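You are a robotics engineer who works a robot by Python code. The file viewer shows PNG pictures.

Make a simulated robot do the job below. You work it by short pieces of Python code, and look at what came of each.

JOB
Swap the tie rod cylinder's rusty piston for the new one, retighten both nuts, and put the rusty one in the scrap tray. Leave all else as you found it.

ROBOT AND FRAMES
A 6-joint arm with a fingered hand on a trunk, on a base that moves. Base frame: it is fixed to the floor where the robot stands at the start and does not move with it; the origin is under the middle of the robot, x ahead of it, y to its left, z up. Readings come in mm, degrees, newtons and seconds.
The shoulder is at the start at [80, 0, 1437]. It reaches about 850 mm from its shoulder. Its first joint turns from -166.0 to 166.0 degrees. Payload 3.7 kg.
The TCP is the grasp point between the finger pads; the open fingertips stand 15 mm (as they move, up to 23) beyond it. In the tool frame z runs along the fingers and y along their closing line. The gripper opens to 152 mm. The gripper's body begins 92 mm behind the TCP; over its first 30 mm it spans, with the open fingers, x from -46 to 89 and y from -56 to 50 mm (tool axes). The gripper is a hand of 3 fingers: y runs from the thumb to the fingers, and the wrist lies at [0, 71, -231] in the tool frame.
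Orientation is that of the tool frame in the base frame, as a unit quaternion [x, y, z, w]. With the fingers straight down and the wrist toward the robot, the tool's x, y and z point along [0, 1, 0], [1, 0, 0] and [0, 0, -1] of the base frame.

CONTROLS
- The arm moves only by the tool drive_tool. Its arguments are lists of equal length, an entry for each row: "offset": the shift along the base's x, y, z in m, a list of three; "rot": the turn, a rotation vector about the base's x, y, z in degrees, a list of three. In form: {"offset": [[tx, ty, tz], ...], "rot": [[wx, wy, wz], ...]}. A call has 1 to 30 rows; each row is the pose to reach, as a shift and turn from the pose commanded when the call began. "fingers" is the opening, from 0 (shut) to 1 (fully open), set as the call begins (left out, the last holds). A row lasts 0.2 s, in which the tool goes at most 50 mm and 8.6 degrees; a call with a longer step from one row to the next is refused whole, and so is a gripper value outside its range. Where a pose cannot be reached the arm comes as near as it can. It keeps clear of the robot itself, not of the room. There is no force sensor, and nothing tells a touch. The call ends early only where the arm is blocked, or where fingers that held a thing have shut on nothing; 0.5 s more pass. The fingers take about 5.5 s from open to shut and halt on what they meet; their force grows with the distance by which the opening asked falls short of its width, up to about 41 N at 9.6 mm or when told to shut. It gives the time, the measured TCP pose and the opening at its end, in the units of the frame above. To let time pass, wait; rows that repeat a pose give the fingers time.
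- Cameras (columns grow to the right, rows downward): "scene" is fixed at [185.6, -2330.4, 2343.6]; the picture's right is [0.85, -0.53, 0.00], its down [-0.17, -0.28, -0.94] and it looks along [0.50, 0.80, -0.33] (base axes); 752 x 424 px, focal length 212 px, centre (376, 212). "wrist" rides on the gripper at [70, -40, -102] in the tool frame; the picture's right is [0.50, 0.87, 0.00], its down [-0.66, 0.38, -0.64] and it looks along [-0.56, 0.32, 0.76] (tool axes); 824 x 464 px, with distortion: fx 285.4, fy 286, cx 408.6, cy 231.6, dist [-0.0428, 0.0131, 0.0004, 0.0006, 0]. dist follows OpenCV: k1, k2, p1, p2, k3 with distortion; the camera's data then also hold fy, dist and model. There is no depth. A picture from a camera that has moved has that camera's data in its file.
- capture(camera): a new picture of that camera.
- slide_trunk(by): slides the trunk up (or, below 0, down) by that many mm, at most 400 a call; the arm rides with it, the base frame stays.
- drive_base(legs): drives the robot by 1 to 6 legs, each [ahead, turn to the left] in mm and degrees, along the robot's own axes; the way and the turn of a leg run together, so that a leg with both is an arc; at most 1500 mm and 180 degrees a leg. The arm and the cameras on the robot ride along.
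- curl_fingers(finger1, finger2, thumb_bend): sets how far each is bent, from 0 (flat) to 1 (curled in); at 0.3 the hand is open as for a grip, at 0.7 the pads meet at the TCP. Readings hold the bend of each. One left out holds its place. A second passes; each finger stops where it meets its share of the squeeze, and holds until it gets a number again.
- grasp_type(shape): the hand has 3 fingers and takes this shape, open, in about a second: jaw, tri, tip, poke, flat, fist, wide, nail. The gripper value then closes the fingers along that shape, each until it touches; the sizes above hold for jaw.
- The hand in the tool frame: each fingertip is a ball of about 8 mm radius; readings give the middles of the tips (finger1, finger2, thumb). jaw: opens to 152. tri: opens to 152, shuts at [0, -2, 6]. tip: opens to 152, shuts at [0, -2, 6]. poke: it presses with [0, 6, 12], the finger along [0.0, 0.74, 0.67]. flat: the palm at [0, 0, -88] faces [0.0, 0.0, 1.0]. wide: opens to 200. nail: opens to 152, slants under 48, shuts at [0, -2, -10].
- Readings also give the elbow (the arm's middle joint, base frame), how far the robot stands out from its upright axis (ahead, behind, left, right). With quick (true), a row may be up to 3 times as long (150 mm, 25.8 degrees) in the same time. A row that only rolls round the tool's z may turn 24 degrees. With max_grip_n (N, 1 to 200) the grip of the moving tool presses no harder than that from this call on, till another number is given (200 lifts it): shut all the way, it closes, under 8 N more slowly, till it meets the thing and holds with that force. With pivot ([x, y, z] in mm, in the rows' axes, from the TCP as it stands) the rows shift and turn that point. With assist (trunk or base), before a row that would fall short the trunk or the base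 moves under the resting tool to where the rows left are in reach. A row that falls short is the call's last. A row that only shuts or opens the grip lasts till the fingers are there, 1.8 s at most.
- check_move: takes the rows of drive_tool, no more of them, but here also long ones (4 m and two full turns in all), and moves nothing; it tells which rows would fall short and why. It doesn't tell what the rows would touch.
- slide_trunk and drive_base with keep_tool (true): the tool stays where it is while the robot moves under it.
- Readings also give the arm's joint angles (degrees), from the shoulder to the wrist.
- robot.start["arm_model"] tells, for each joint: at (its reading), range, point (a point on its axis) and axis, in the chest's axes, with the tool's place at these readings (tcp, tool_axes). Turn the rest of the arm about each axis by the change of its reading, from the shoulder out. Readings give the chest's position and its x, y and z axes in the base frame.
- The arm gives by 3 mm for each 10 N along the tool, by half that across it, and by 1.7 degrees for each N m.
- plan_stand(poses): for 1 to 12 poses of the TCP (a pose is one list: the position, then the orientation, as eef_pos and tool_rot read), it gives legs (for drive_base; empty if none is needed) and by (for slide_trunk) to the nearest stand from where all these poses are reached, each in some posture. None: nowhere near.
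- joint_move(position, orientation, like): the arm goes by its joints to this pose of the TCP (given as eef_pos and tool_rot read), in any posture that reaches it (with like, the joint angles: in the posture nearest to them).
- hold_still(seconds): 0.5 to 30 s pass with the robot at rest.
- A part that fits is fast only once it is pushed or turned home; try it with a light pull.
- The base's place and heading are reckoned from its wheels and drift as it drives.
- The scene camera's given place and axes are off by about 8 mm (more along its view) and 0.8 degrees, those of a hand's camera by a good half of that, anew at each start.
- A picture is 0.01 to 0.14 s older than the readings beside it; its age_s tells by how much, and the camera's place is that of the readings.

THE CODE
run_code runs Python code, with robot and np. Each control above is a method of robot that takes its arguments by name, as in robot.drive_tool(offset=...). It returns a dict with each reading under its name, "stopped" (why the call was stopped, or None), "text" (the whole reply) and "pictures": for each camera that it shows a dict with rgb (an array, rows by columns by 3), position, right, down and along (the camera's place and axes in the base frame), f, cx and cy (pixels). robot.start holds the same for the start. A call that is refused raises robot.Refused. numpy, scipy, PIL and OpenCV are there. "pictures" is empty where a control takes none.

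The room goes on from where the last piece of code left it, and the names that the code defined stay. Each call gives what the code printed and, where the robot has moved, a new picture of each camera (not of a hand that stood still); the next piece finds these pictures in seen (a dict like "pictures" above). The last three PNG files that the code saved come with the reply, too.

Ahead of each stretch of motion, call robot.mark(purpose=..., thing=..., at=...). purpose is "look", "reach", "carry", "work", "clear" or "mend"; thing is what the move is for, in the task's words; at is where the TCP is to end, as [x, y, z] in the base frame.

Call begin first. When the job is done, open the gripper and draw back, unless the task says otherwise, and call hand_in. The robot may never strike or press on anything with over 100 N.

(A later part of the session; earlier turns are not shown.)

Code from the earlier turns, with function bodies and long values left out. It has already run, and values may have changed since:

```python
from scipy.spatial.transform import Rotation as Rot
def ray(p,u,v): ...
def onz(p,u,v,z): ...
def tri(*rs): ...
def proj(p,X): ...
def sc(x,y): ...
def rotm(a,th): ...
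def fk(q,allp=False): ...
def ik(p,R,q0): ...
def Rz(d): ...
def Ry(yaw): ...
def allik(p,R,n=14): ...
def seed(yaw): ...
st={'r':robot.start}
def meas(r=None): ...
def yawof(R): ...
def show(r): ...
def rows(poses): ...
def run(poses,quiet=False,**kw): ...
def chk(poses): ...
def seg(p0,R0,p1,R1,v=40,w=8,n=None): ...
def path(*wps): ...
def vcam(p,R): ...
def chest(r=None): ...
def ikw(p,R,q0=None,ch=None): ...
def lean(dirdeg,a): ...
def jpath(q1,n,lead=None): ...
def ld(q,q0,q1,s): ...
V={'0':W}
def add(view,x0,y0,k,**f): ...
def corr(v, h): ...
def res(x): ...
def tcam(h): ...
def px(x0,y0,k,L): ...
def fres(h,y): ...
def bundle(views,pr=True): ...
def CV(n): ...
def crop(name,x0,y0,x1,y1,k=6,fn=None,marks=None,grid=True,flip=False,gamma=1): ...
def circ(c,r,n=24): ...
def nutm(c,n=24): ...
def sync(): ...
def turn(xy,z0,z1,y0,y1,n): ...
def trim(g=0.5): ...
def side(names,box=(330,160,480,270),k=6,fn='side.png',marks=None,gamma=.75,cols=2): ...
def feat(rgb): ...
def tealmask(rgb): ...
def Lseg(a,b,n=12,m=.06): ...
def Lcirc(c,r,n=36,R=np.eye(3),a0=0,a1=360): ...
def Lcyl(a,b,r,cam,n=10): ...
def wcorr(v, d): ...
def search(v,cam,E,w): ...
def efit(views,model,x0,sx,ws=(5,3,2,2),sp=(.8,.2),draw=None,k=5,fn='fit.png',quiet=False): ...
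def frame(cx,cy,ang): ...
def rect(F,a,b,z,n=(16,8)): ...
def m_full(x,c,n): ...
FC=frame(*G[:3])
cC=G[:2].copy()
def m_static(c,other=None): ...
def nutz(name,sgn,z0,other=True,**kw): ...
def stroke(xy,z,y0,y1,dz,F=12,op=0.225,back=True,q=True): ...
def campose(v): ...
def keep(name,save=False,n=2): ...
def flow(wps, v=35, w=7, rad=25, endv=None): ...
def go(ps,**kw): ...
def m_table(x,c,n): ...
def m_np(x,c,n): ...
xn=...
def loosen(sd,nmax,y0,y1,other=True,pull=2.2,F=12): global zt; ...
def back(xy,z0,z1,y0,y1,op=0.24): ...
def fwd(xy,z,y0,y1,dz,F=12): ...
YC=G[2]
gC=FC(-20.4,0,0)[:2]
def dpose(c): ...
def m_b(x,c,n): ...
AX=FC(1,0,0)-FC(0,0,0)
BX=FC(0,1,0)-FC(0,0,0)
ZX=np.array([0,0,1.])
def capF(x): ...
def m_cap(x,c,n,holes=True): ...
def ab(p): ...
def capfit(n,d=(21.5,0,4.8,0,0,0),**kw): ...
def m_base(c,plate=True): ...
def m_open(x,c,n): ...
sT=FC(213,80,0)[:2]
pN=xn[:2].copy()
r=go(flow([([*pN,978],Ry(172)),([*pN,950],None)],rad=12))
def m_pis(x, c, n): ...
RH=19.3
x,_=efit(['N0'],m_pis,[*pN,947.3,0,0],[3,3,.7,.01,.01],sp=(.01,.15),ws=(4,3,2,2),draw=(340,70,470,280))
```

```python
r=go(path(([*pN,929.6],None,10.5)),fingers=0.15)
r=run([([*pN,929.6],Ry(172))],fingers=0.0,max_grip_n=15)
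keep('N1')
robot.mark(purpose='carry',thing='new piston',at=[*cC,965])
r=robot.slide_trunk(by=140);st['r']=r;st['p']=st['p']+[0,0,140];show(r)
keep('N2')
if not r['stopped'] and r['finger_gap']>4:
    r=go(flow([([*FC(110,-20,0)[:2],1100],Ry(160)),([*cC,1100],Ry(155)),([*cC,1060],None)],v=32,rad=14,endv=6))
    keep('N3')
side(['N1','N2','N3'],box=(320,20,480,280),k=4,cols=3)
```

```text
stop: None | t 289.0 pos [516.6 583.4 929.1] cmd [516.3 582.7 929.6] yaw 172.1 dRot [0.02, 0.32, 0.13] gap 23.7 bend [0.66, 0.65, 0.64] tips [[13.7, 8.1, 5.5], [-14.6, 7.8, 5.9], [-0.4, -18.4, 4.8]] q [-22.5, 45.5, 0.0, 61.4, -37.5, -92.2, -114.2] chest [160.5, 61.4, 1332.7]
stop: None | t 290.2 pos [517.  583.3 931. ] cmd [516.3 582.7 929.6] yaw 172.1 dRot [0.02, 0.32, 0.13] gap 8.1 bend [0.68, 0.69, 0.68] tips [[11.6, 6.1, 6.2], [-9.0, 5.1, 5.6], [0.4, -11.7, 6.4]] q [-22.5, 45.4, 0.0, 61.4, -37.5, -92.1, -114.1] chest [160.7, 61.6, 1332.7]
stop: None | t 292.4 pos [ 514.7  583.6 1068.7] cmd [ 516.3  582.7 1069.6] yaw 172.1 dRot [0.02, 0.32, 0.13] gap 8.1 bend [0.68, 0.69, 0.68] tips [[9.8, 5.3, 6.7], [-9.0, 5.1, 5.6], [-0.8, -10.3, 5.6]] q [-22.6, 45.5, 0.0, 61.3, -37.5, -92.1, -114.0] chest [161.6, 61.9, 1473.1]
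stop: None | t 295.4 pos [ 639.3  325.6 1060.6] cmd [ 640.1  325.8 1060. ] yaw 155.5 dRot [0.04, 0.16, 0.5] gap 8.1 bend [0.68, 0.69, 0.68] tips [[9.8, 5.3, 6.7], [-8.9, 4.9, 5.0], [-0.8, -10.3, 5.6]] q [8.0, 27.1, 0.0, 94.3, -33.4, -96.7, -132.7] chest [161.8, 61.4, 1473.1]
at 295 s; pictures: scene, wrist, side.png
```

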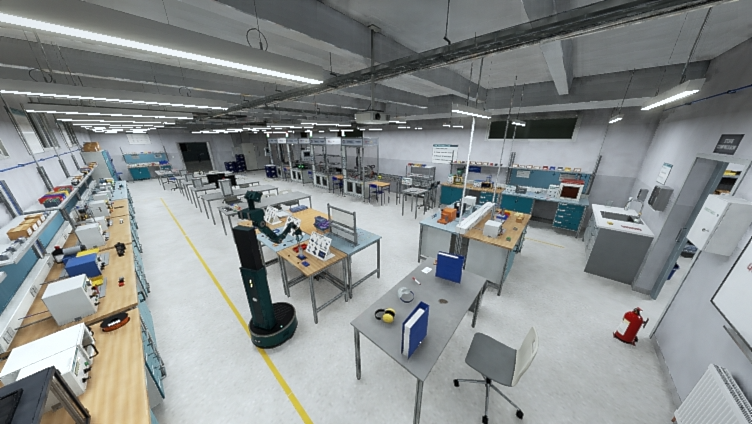

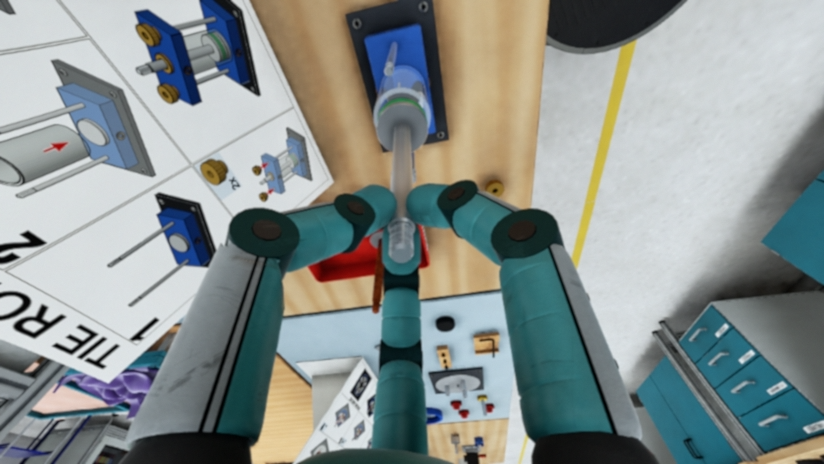

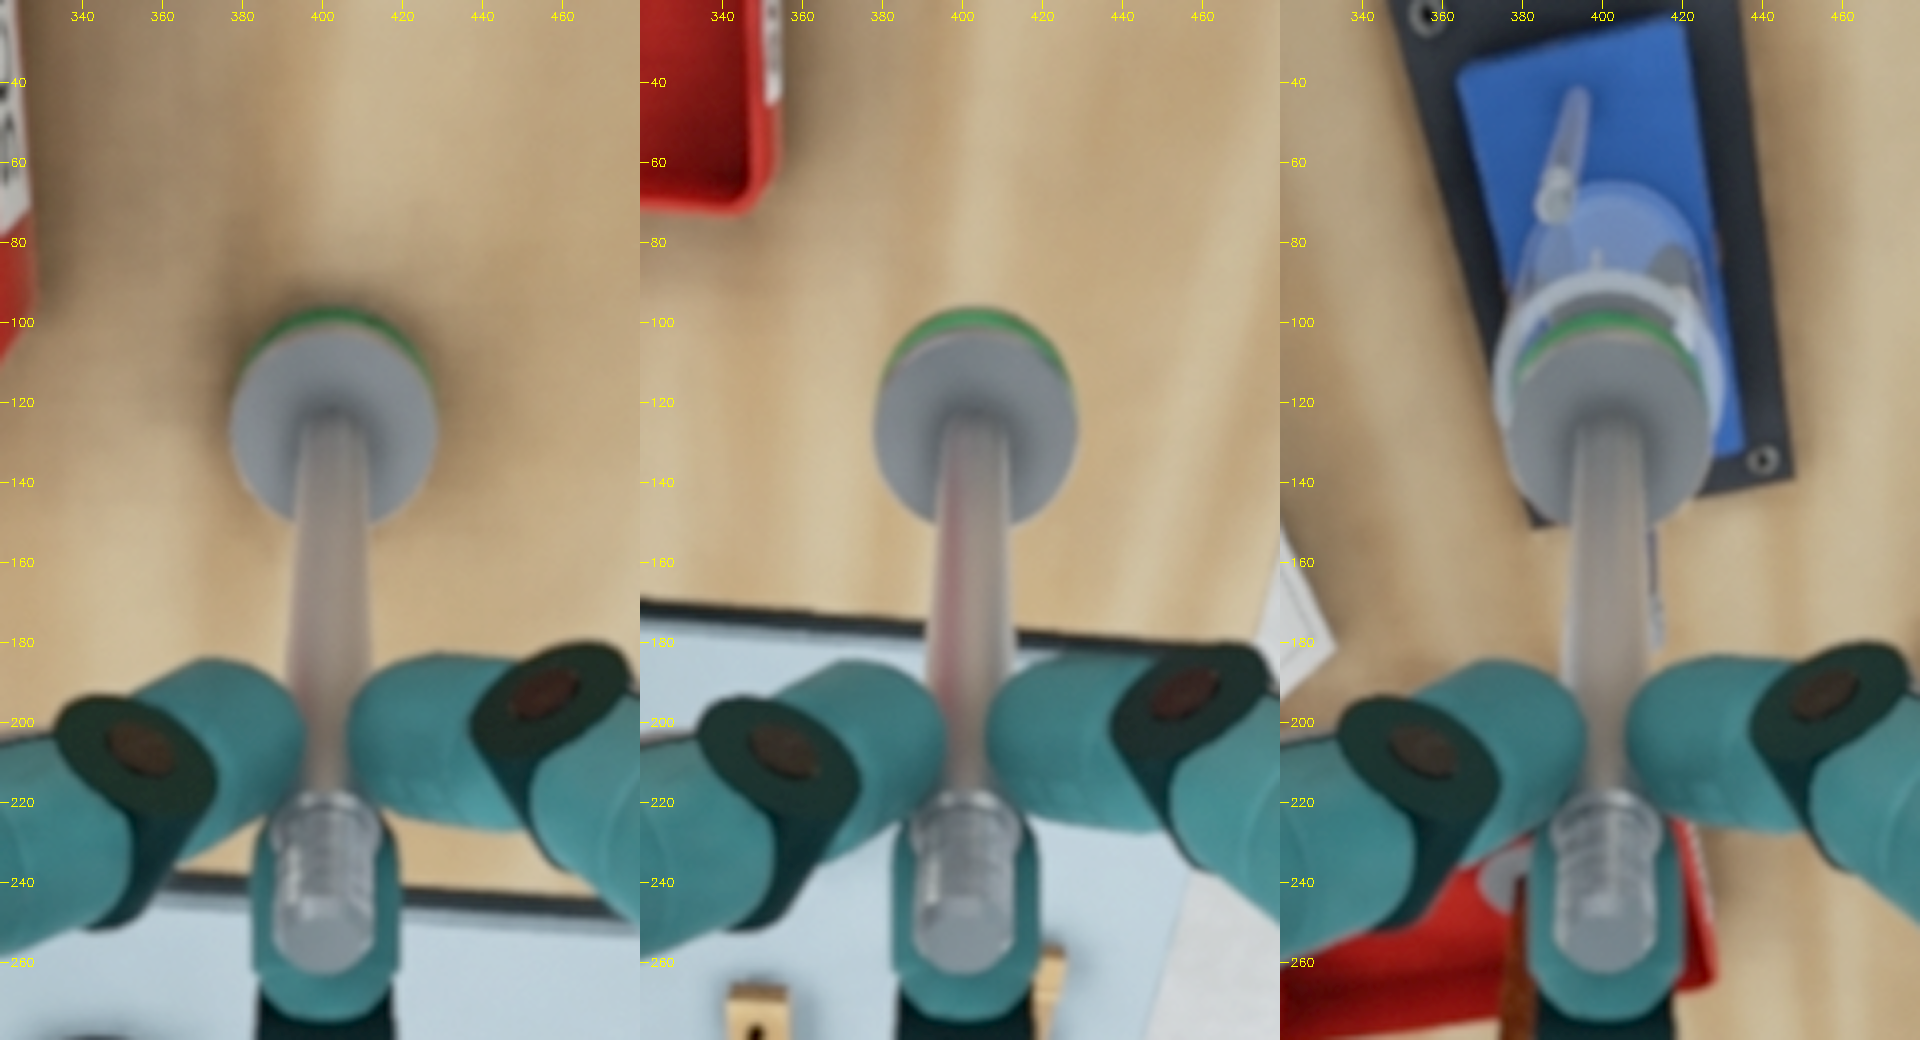

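```python
def m_pis2(x,c,n,far=True):
    T=np.array(x[:3]);Bt=T+[x[3],x[4],-150];u=(T-Bt)/150;R=Rot.align_vectors([u],[ZX])[0].as_matrix()
    w=c['position']-T;th=np.degrees(np.arctan2(w[1],w[0]))
    E=[Lcyl(Bt+32*u,Bt+112*u,5.9,c,16),Lcirc(Bt+x[5]*u,x[6],14,R,th+90,th+152),Lcirc(Bt+x[5]*u,x[6],14,R,th+212,th+274)]
    if n not in('Ldn','2','0'): E+=[Lcirc(T,4.8,12,R,th+95,th+275)]
    return np.vstack(E)
print('new');a,_=efit(['N0','Ldn','8','Lup','C3','P0'],m_pis2,[*pN,947.3,0,0,19,19.3],[3,3,2,.01,.01,8,1],ws=(4,3,2,2))
print('rusty');b,_=efit(['P5','P6'],m_pis2,[*sT,950,0,0,23,19.3],[3,3,2,.01,.01,8,1],ws=(4,3,2,2),draw=(340,70,470,280),k=4,fn='a.png')
def m_ins(x,c,n):
    w=c['position']-FC(0,0,0);th=np.degrees(np.arctan2(w[1],w[0]))
    E=[Lseg(FC(-76.4,43.3,804.8),FC(40,43.3,804.8),14),Lseg(FC(-76.4,-43.3,804.8),FC(76.4,-43.3,804.8),16),Lseg(FC(-54,-28,828.3),FC(-54,28,828.3),8),Lseg(FC(-54,-28,828.3),FC(-15,-28,828.3),8),Lseg(FC(-54,28,828.3),FC(-15,28,828.3),8),Lseg(FC(76.4,-43.3,804.8),FC(76.4,-24,804.8),5),Lcirc(FC(0,0,919.3),23.9,30,a0=th-95,a1=th+100),Lcirc(FC(0,0,919.3),20,8,a0=th-25,a1=th+30)]
    return np.vstack(E+[m_pis2(x,c,n)])
x,cc_=efit(['N3'],m_ins,[*cC,1078.5,0,0,a[5],a[6]],[3,3,2,4,4,.01,.01],ws=(4,3,2,2),draw=(340,10,470,280),k=5)
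dpose(cc_[0]);print('top',ab(x[:3]),'bottom',ab(x[:3]+[x[3],x[4],-150]))
```

```text
new
fit [515.32, 583.63, 947.15, 0.0, 0.0, 18.17, 19.18] +- [0.51, 0.89, 0.57, 0.01, 0.01, 0.5, 0.15] n 410 med 0.29 cam [[0.99, 1.07, 0.15, 0.16, 0.15, -0.0], [-0.62, -0.35, -0.54, -0.1, 0.03, 0.09], [-0.21, -0.91, 0.68, -0.12, 0.08, 0.16], [0.28, -0.45, 0.41, -0.03, -0.13, -0.01], [-0.63, 0.95, -1.62, -0.01, 0.08, 0.06], [0.26, -0.36, 0.95, -0.03, 0.11, -0.03]]
rusty
fit [654.93, 554.42, 950.98, 0.0, 0.0, 19.18, 19.47] +- [0.69, 0.8, 0.96, 0.01, 0.01, 1.53, 0.25] n 134 med 0.15 cam [[0.44, -0.21, -0.3, 0.01, 0.05, -0.0], [-0.39, 0.09, 0.15, -0.09, 0.03, 0.0]]
fit [639.2, 323.67, 1082.66, 1.0, -0.64, 18.17, 19.18] +- [0.44, 1.94, 1.42, 0.47, 2.29, 0.01, 0.01] n 144 med 0.26 cam [[-0.03, 0.42, -1.62, 0.06, 0.04, -0.06]]
true-cmd [-1.05, -0.53, -1.57] [0.04, 0.29, 0.25]
top [  -1.7   -1.4 1082.7] bottom [ -2.6  -0.7 932.7]
at 295 s; pictures: a.png, fit.png
```

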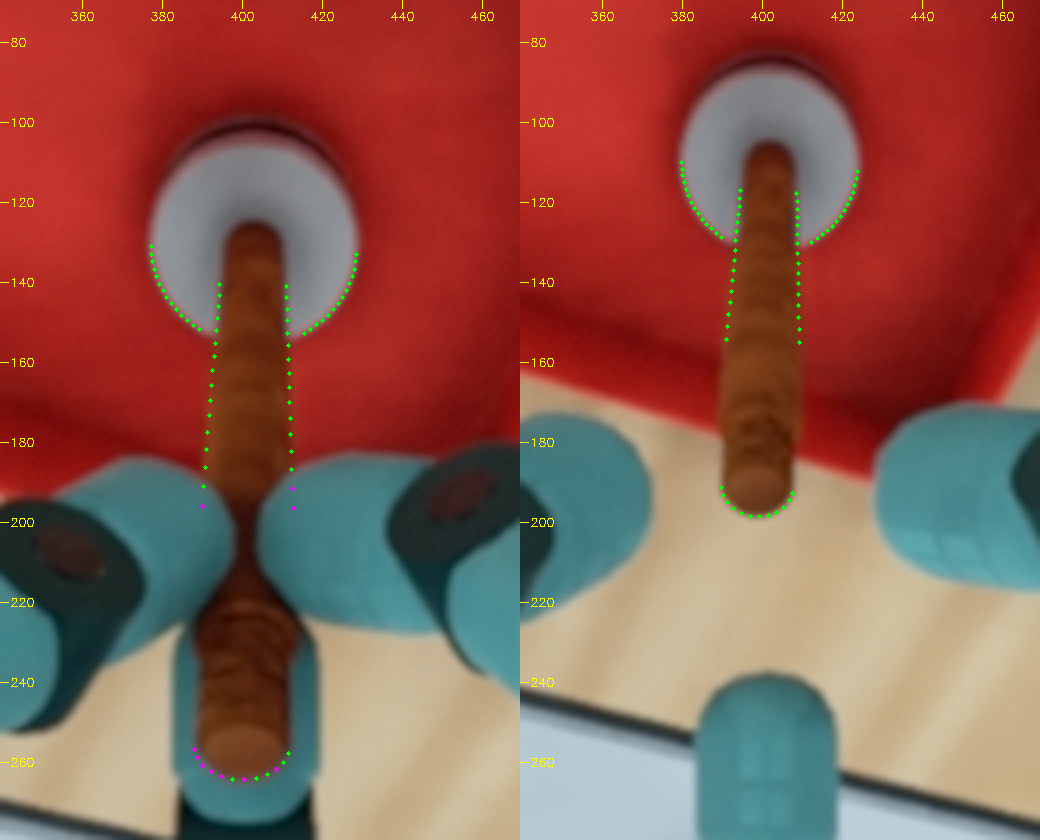

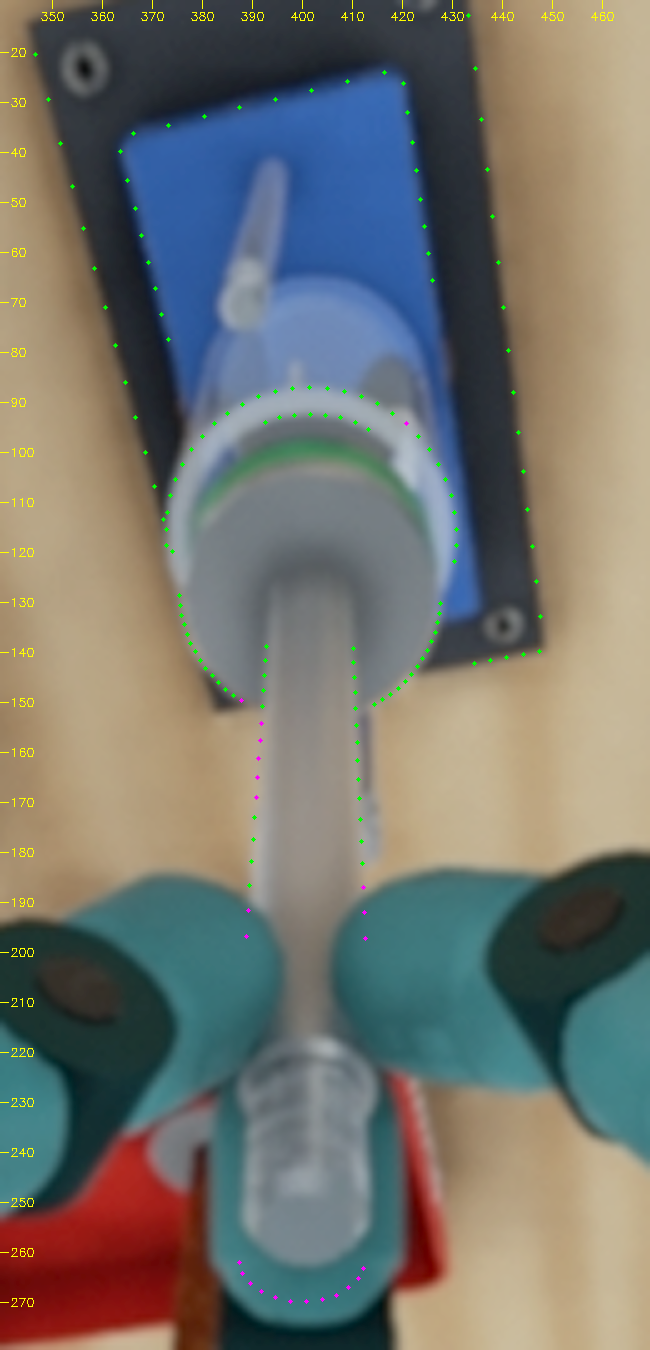

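```python
def insfit(n,dz=18.0,**kw):
    def m(x,c,n_): return m_ins(np.r_[c['pose'][0]+[x[0],x[1],dz],x[2],x[3],18.3,x[4]],c,n_)
    x,cc_=efit([n],m,[0,0,0,0,19.3],[.5,.5,4,4,.3],ws=(4,3,2,2),**kw)
    t_=cc_[0]['pose'][0];bt=ab(t_+[x[0]+x[2],x[1]+x[3],dz-150]);print(n,'tcp',ab(t_).round(2).tolist(),'bottom',bt.round(2).tolist());return bt,cc_[0]
insfit('P2',18.5);insfit('P3',18.5)
bt,c_=insfit('N3',draw=(340,10,470,200),k=6);dpose(c_)
```

```text
fit [-0.34, 0.39, 0.82, 0.84, 19.11] +- [0.2, 0.46, 0.37, 0.67, 0.19] n 152 med 0.25 cam [[1.23, 0.14, -1.49, -0.05, -0.04, -0.11]]
P2 tcp [-0.74, -0.18, 995.35] bottom [0.3, 0.63, 863.85]
fit [-0.13, 0.75, -0.08, 0.53, 19.0] +- [0.2, 0.39, 0.36, 0.6, 0.16] n 154 med 0.18 cam [[-0.48, -0.76, -1.77, 0.0, -0.0, -0.06]]
P3 tcp [-0.43, -0.38, 1096.28] bottom [0.86, -0.21, 964.78]
fit [-0.65, -0.06, 1.77, 0.11, 19.9] +- [0.36, 0.49, 0.5, 0.7, 0.17] n 141 med 0.26 cam [[-0.02, 0.33, -1.28, 0.07, 0.04, -0.06]]
N3 tcp [-0.3, -1.17, 1058.77] bottom [-0.57, -0.08, 926.77]
true-cmd [-1.03, -0.62, -1.23] [0.05, 0.29, 0.25]
at 295 s; pictures: fit.png
```

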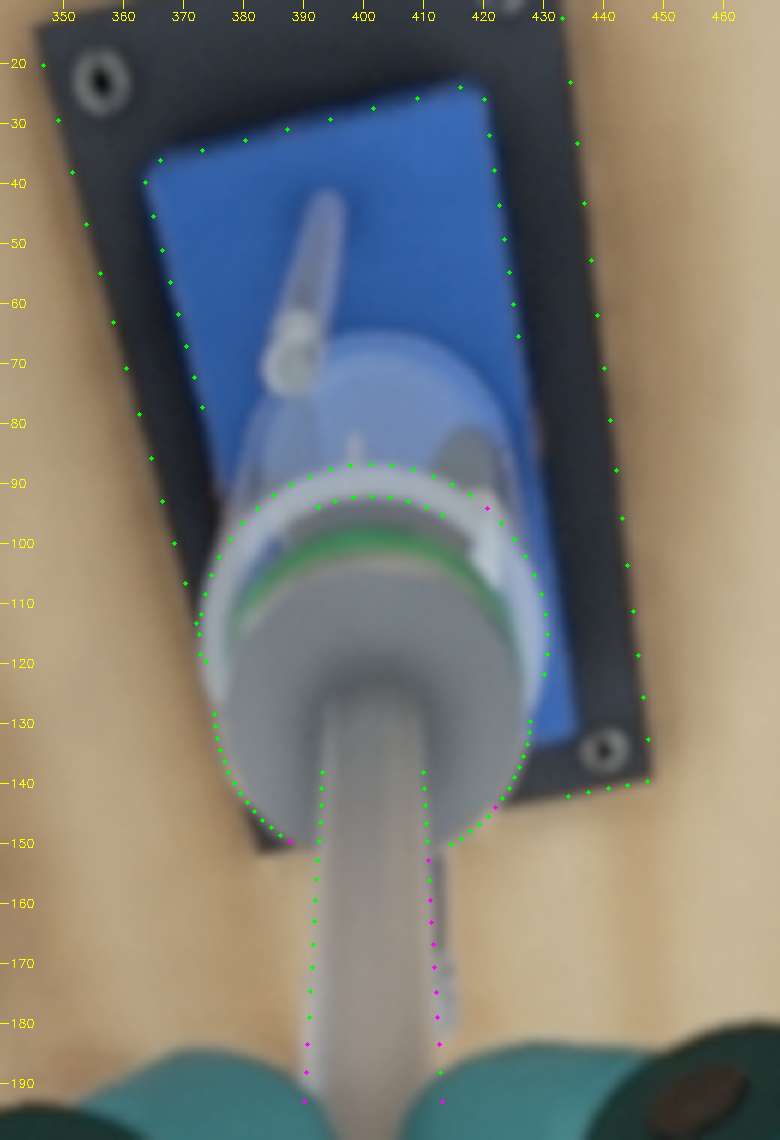

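```python
iP=FC(.75,.35,0)[:2]
r=run(path(([*iP,1056],None,2),([*iP,1040],None,3.2)))
keep('N4');bt,c_=insfit('N4');dpose(c_)
side(['N3','N4'],box=(330,20,470,280),k=5)
```

```text
stop: None | t 297.4 pos [ 640.   325.9 1039.4] cmd [ 640.2  326.6 1040. ] yaw 155.5 dRot [0.04, 0.16, 0.5] gap 8.0 bend [0.68, 0.69, 0.68] tips [[9.8, 5.3, 6.7], [-8.9, 4.9, 5.0], [-0.8, -10.3, 5.6]] q [8.0, 26.1, 0.0, 91.5, -33.2, -93.4, -130.6] chest [161.8, 61.5, 1473.1]
fit [-0.38, -0.05, -0.28, 4.29, 19.51] +- [0.24, 0.49, 0.45, 0.76, 0.24] n 143 med 0.34 cam [[-0.01, 0.48, -1.4, -0.05, -0.02, -0.09]]
N4 tcp [-0.12, 0.2, 1038.84] bottom [4.14, 0.78, 906.84]
true-cmd [0.1, -0.88, -1.16] [-0.0, 0.26, 0.23]
at 297 s; pictures: scene, wrist, side.png
```

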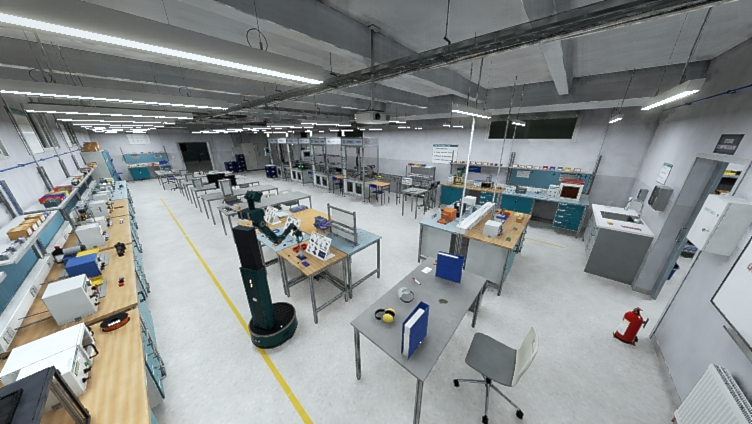

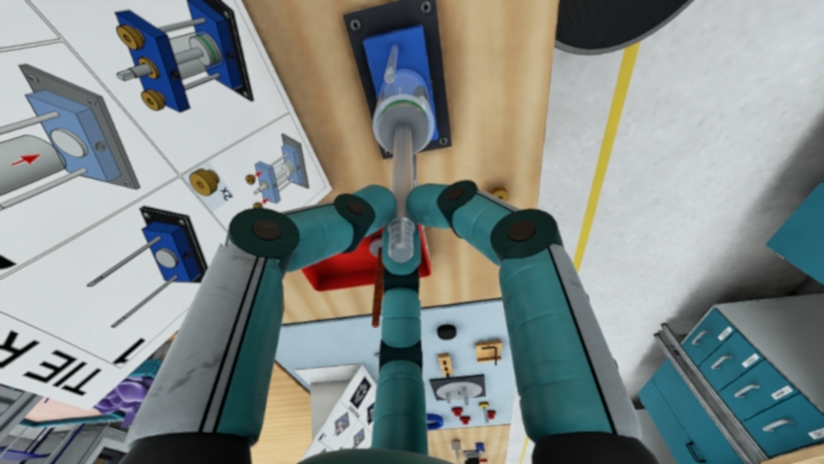

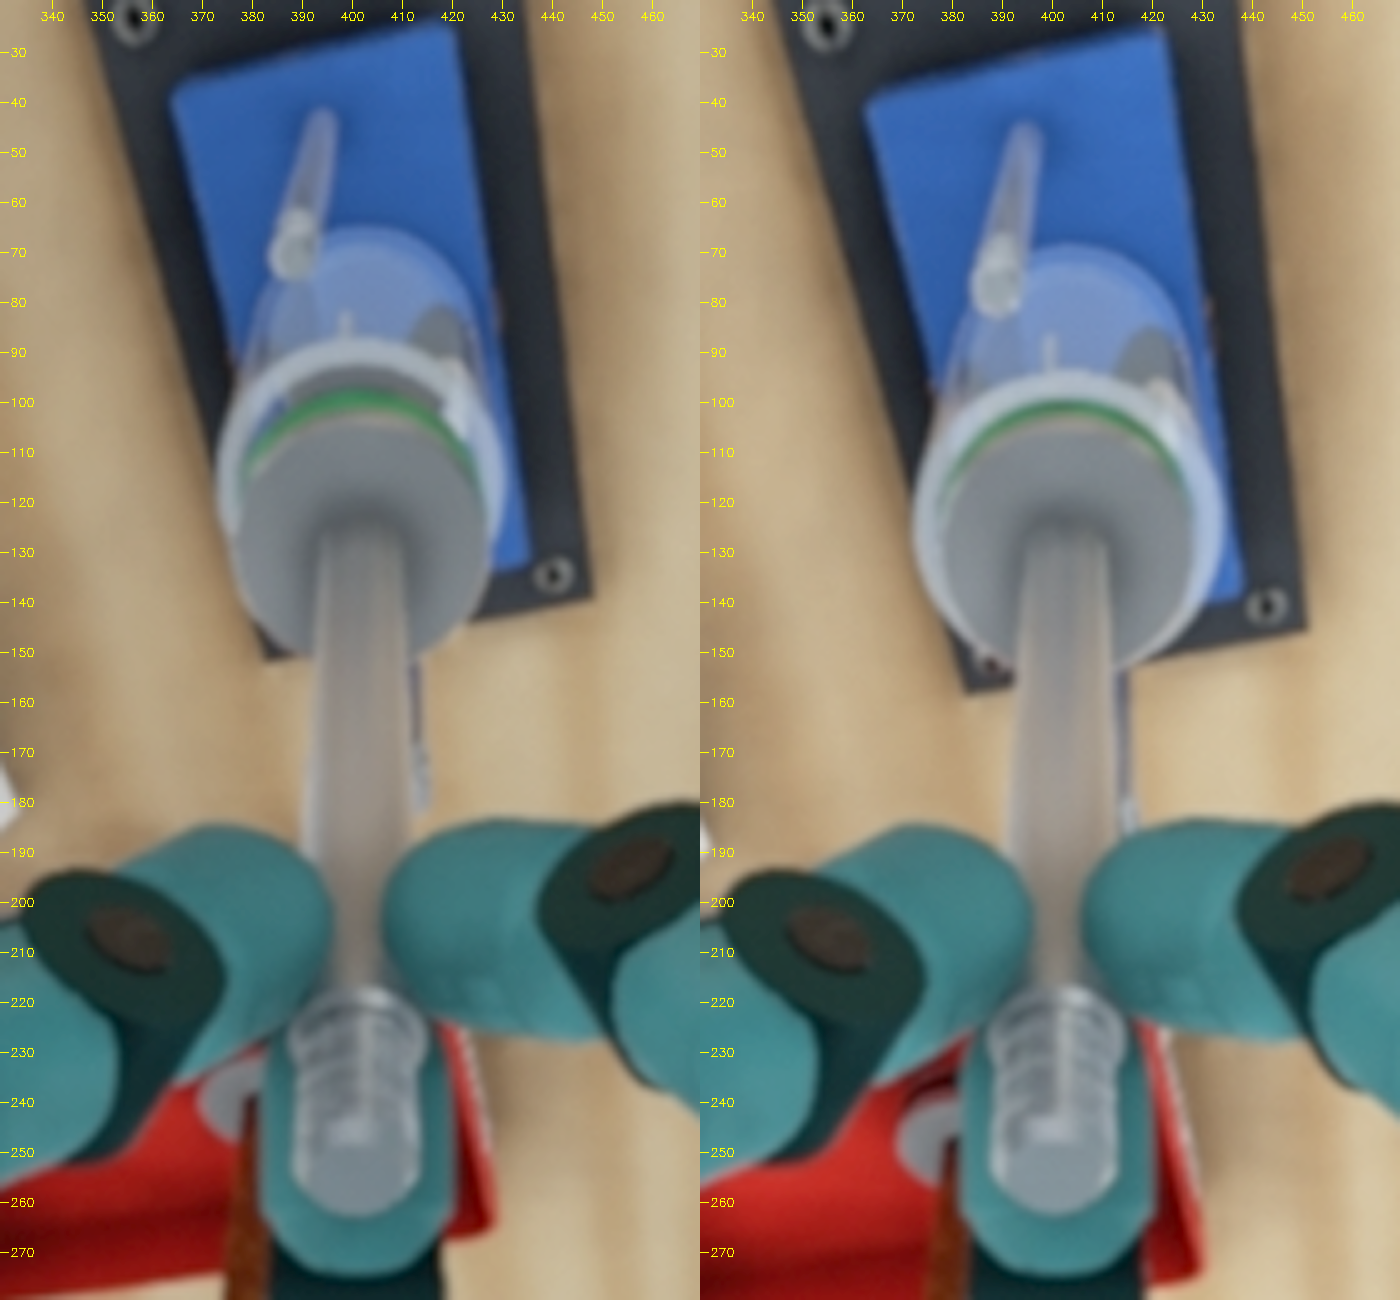

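```python
r=go(path(([*iP,1030],None,5),([*iP,974],None,11.5),([*iP,965],None,4.5)))
keep('N5')
side(['P1','N5'],box=(320,20,480,280),k=5)
```

```text
stop: None | t 299.8 pos [638.7 326.1 964.7] cmd [640.2 326.6 965. ] yaw 154.9 dRot [-0.03, 0.25, -0.07] gap 8.7 bend [0.69, 0.69, 0.67] tips [[9.8, 5.3, 6.7], [-8.9, 4.9, 5.0], [0.6, -11.0, 5.1]] q [8.0, 23.2, 0.0, 79.5, -33.8, -81.4, -122.1] chest [161.6, 61.4, 1473.1]
at 300 s; pictures: scene, wrist, side.png
```

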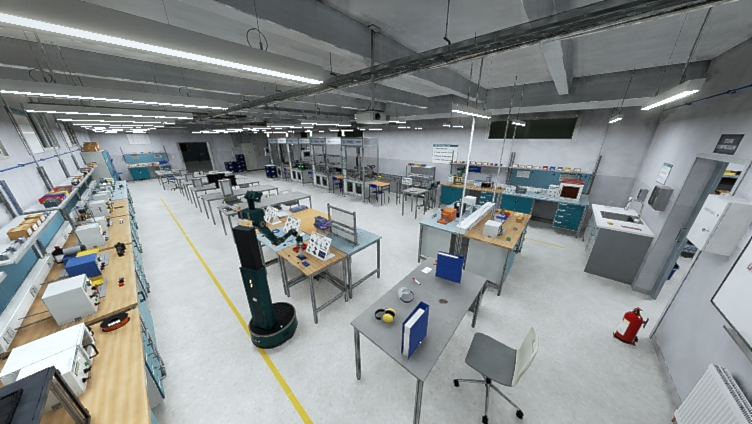

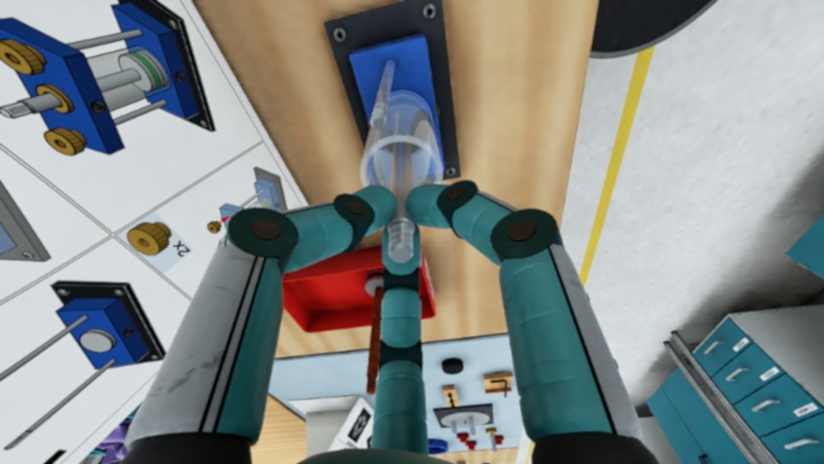

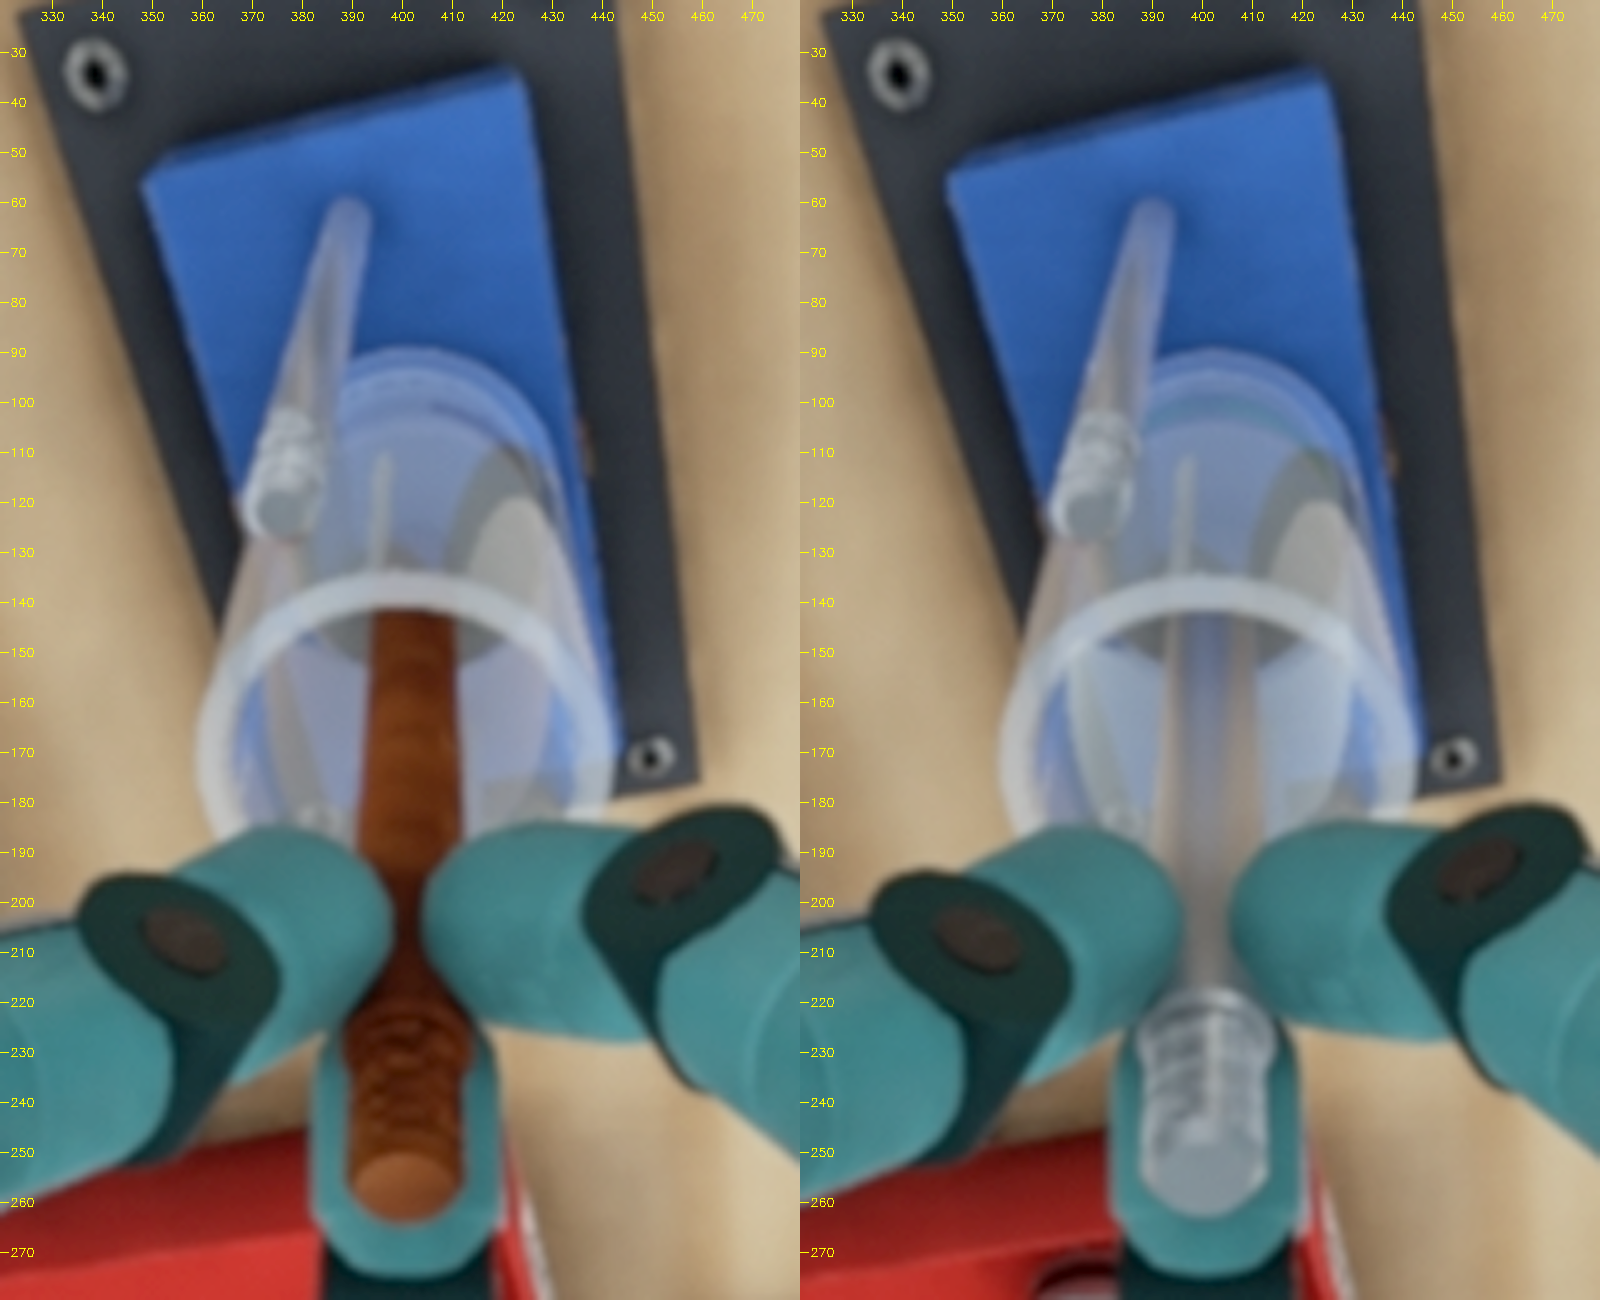

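```python
robot.mark(purpose='clear',thing='new piston',at=[*iP,1008])
r=run([([*iP,z],Ry(155)) for z in (965.1,965.3,965.6,968,979,994,1008)],fingers=0.22)
keep('N6')
gC2=FC(-199.5-17.5,-60,0)[:2]
robot.mark(purpose='reach',thing='top cap',at=[*gC2,819])
r=go(flow([([*FC(-120,-28,0)[:2],1012],Ry(135)),([*gC2,950],Ry(112)),([*gC2,850],Ry(YC-.3))],rad=40),fingers=0.57)
keep('C8');x=capfit('C8',(17.5,0,-26.5,0,0,0),draw=(290,80,590,300),k=4);print(x,V['C8']['pose'][0]-st['p'])
xo2,co2=efit(['N6'],m_open,[0,0,919.3,23.9,20,0,0],[2,2,1,.2,.2,3,3],ws=(4,3,2,2),draw=(300,20,510,240),k=5,fn='a.png')
```

```text
stop: None | t 302.6 pos [ 638.4  327.3 1008.6] cmd [ 640.2  326.6 1008. ] yaw 154.9 dRot [0.04, 0.16, -0.07] gap 34.2 bend [0.62, 0.61, 0.61] tips [[20.7, 11.8, 6.5], [-21.5, 12.3, 6.5], [0.9, -23.4, 5.8]] q [7.8, 24.7, 0.0, 86.6, -33.4, -88.5, -126.7] chest [161.0, 60.6, 1472.9]
stop: None | t 305.5 pos [644.4 100.2 849.3] cmd [644.9 100.7 850. ] yaw 106.8 dRot [-0.11, -0.02, 0.42] gap 85.4 bend [0.48, 0.47, 0.47] tips [[43.3, 24.5, 5.7], [-43.6, 26.0, 6.1], [0.1, -51.0, 5.5]] q [34.5, 21.6, 0.0, 56.6, -41.1, -75.1, -89.2] chest [160.9, 60.6, 1472.9]
C8 cap-tcp [17.95, 1.0, -27.1] rot a,b,z [0.37, -0.01, -0.19]
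[-199.9  -60.3  822.7    0.4   -0.    -0.2] [-1.  -1.2 -0.2]
fit [0.03, 0.31, 918.94, 23.76, 20.02, 0.04, -0.69] +- [0.42, 0.18, 0.81, 0.12, 0.11, 0.49, 0.27] n 211 med 0.31 cam [[-0.27, 0.3, -1.19, 0.09, -0.0, -0.05]]
at 305 s; pictures: scene, wrist, fit.png, a.png
```

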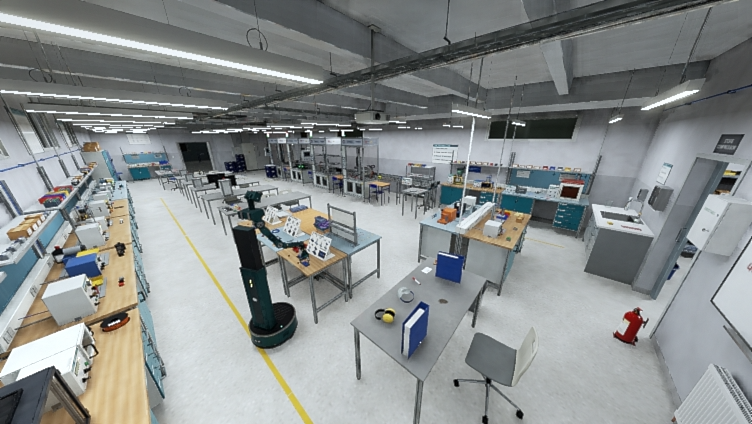

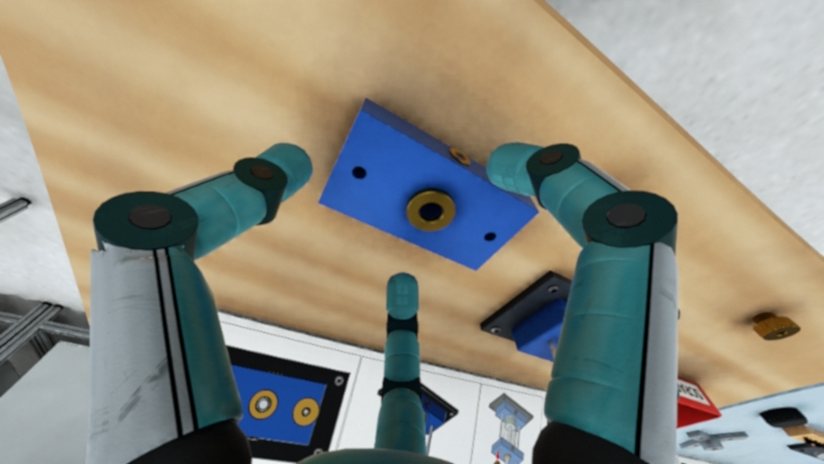

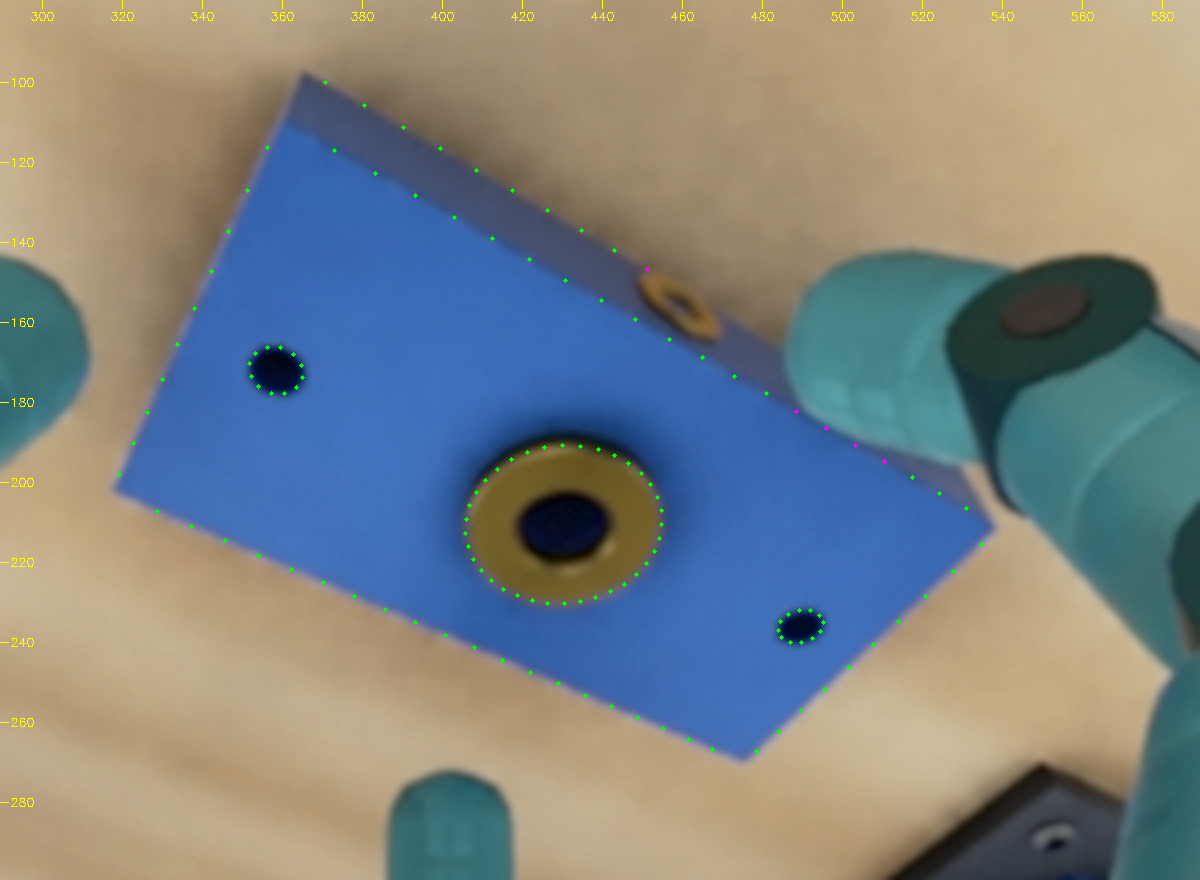

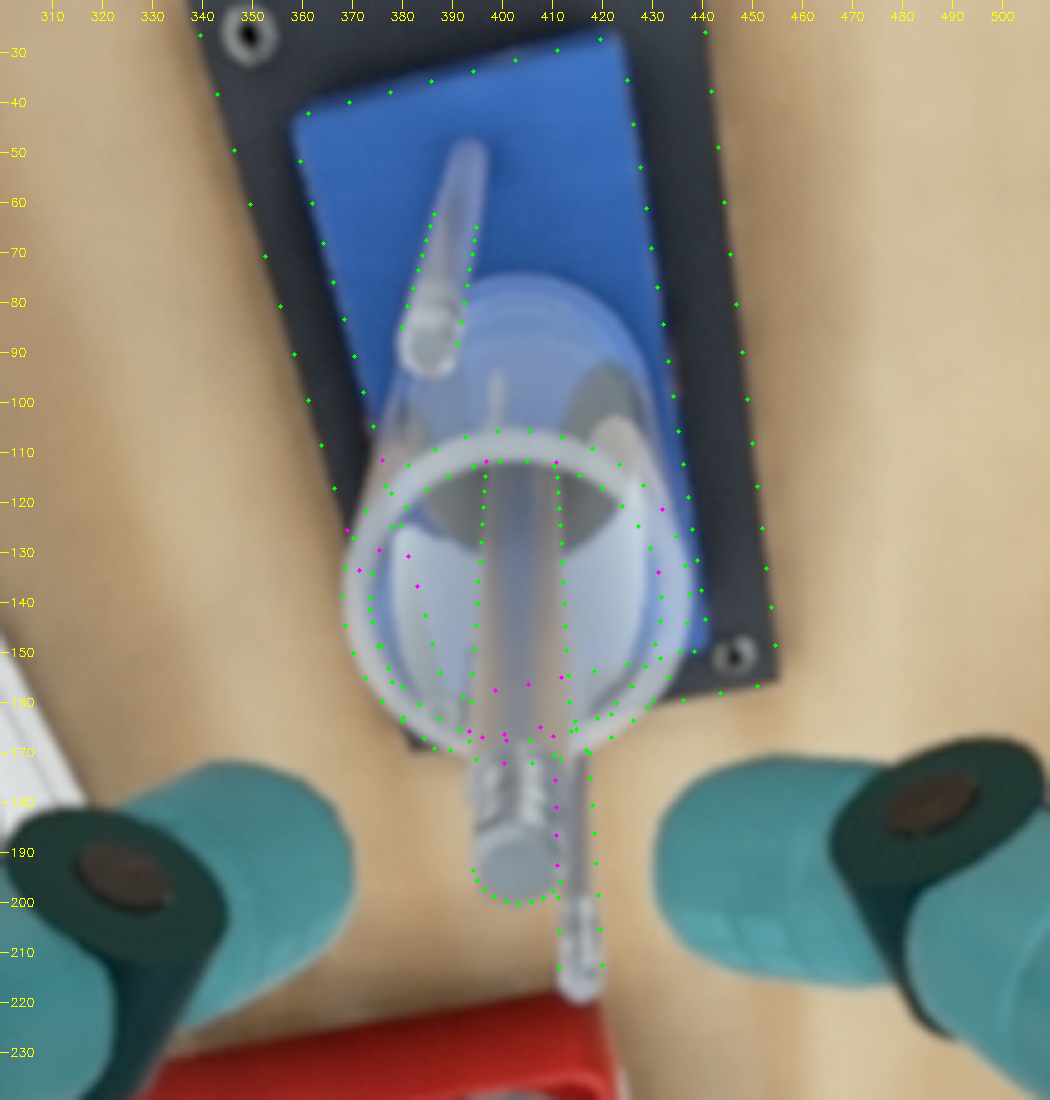

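```python
st['R']=Rz(.4)@st['R'];st['p']=st['p']-1.0*BX-.4*AX
r=go(path(([*gC2,830],Ry(YC-.2),11),([*gC2,819],None,6)))
r=run([([*gC2,819],Ry(YC-.2))],fingers=0.0,max_grip_n=18)
keep('C9');x=capfit('C9',(19,0,4,0,0,0))
robot.mark(purpose='carry',thing='top cap',at=[*gC,934])
r=run(path(([*gC2,826],None,4),([*gC2,850],None,12)))
keep('C10');x=capfit('C10',(20,0,3.5,0,0,0),draw=(290,110,590,330),k=4)
```

```text
stop: None | t 306.6 pos [646.  101.5 818.9] cmd [644.9 100.7 819. ] yaw 106.2 dRot [-0.08, -0.24, -0.27] gap 85.4 bend [0.48, 0.47, 0.47] tips [[43.3, 24.5, 5.7], [-43.6, 26.0, 6.1], [0.1, -51.0, 5.5]] q [34.3, 25.5, 0.0, 42.9, -43.3, -68.2, -81.7] chest [161.2, 60.6, 1472.9]
stop: None | t 308.2 pos [644.9 100.8 819. ] cmd [644.9 100.7 819. ] yaw 106.2 dRot [-0.1, -0.13, -0.27] gap 64.8 bend [0.54, 0.55, 0.52] tips [[34.2, 19.8, 5.7], [-32.3, 18.9, 6.7], [0.0, -41.1, 5.3]] q [34.3, 25.5, 0.0, 42.8, -43.4, -68.2, -81.6] chest [161.5, 60.2, 1472.9]
C9 cap-tcp [18.25, -0.11, 4.0] rot a,b,z [0.44, -0.07, -0.76]
stop: None | t 309.5 pos [645.2 102.6 849.3] cmd [644.9 100.7 850. ] yaw 106.2 dRot [-0.21, -0.15, -0.27] gap 63.3 bend [0.54, 0.55, 0.53] tips [[34.2, 19.8, 5.7], [-32.3, 18.9, 6.7], [1.1, -39.3, 4.6]] q [34.1, 21.9, 0.0, 56.2, -41.3, -75.7, -88.5] chest [161.3, 60.5, 1472.9]
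C10 cap-tcp [20.4, 0.01, 3.27] rot a,b,z [0.29, -0.73, -0.73]
at 309 s; pictures: scene, wrist, fit.png
```

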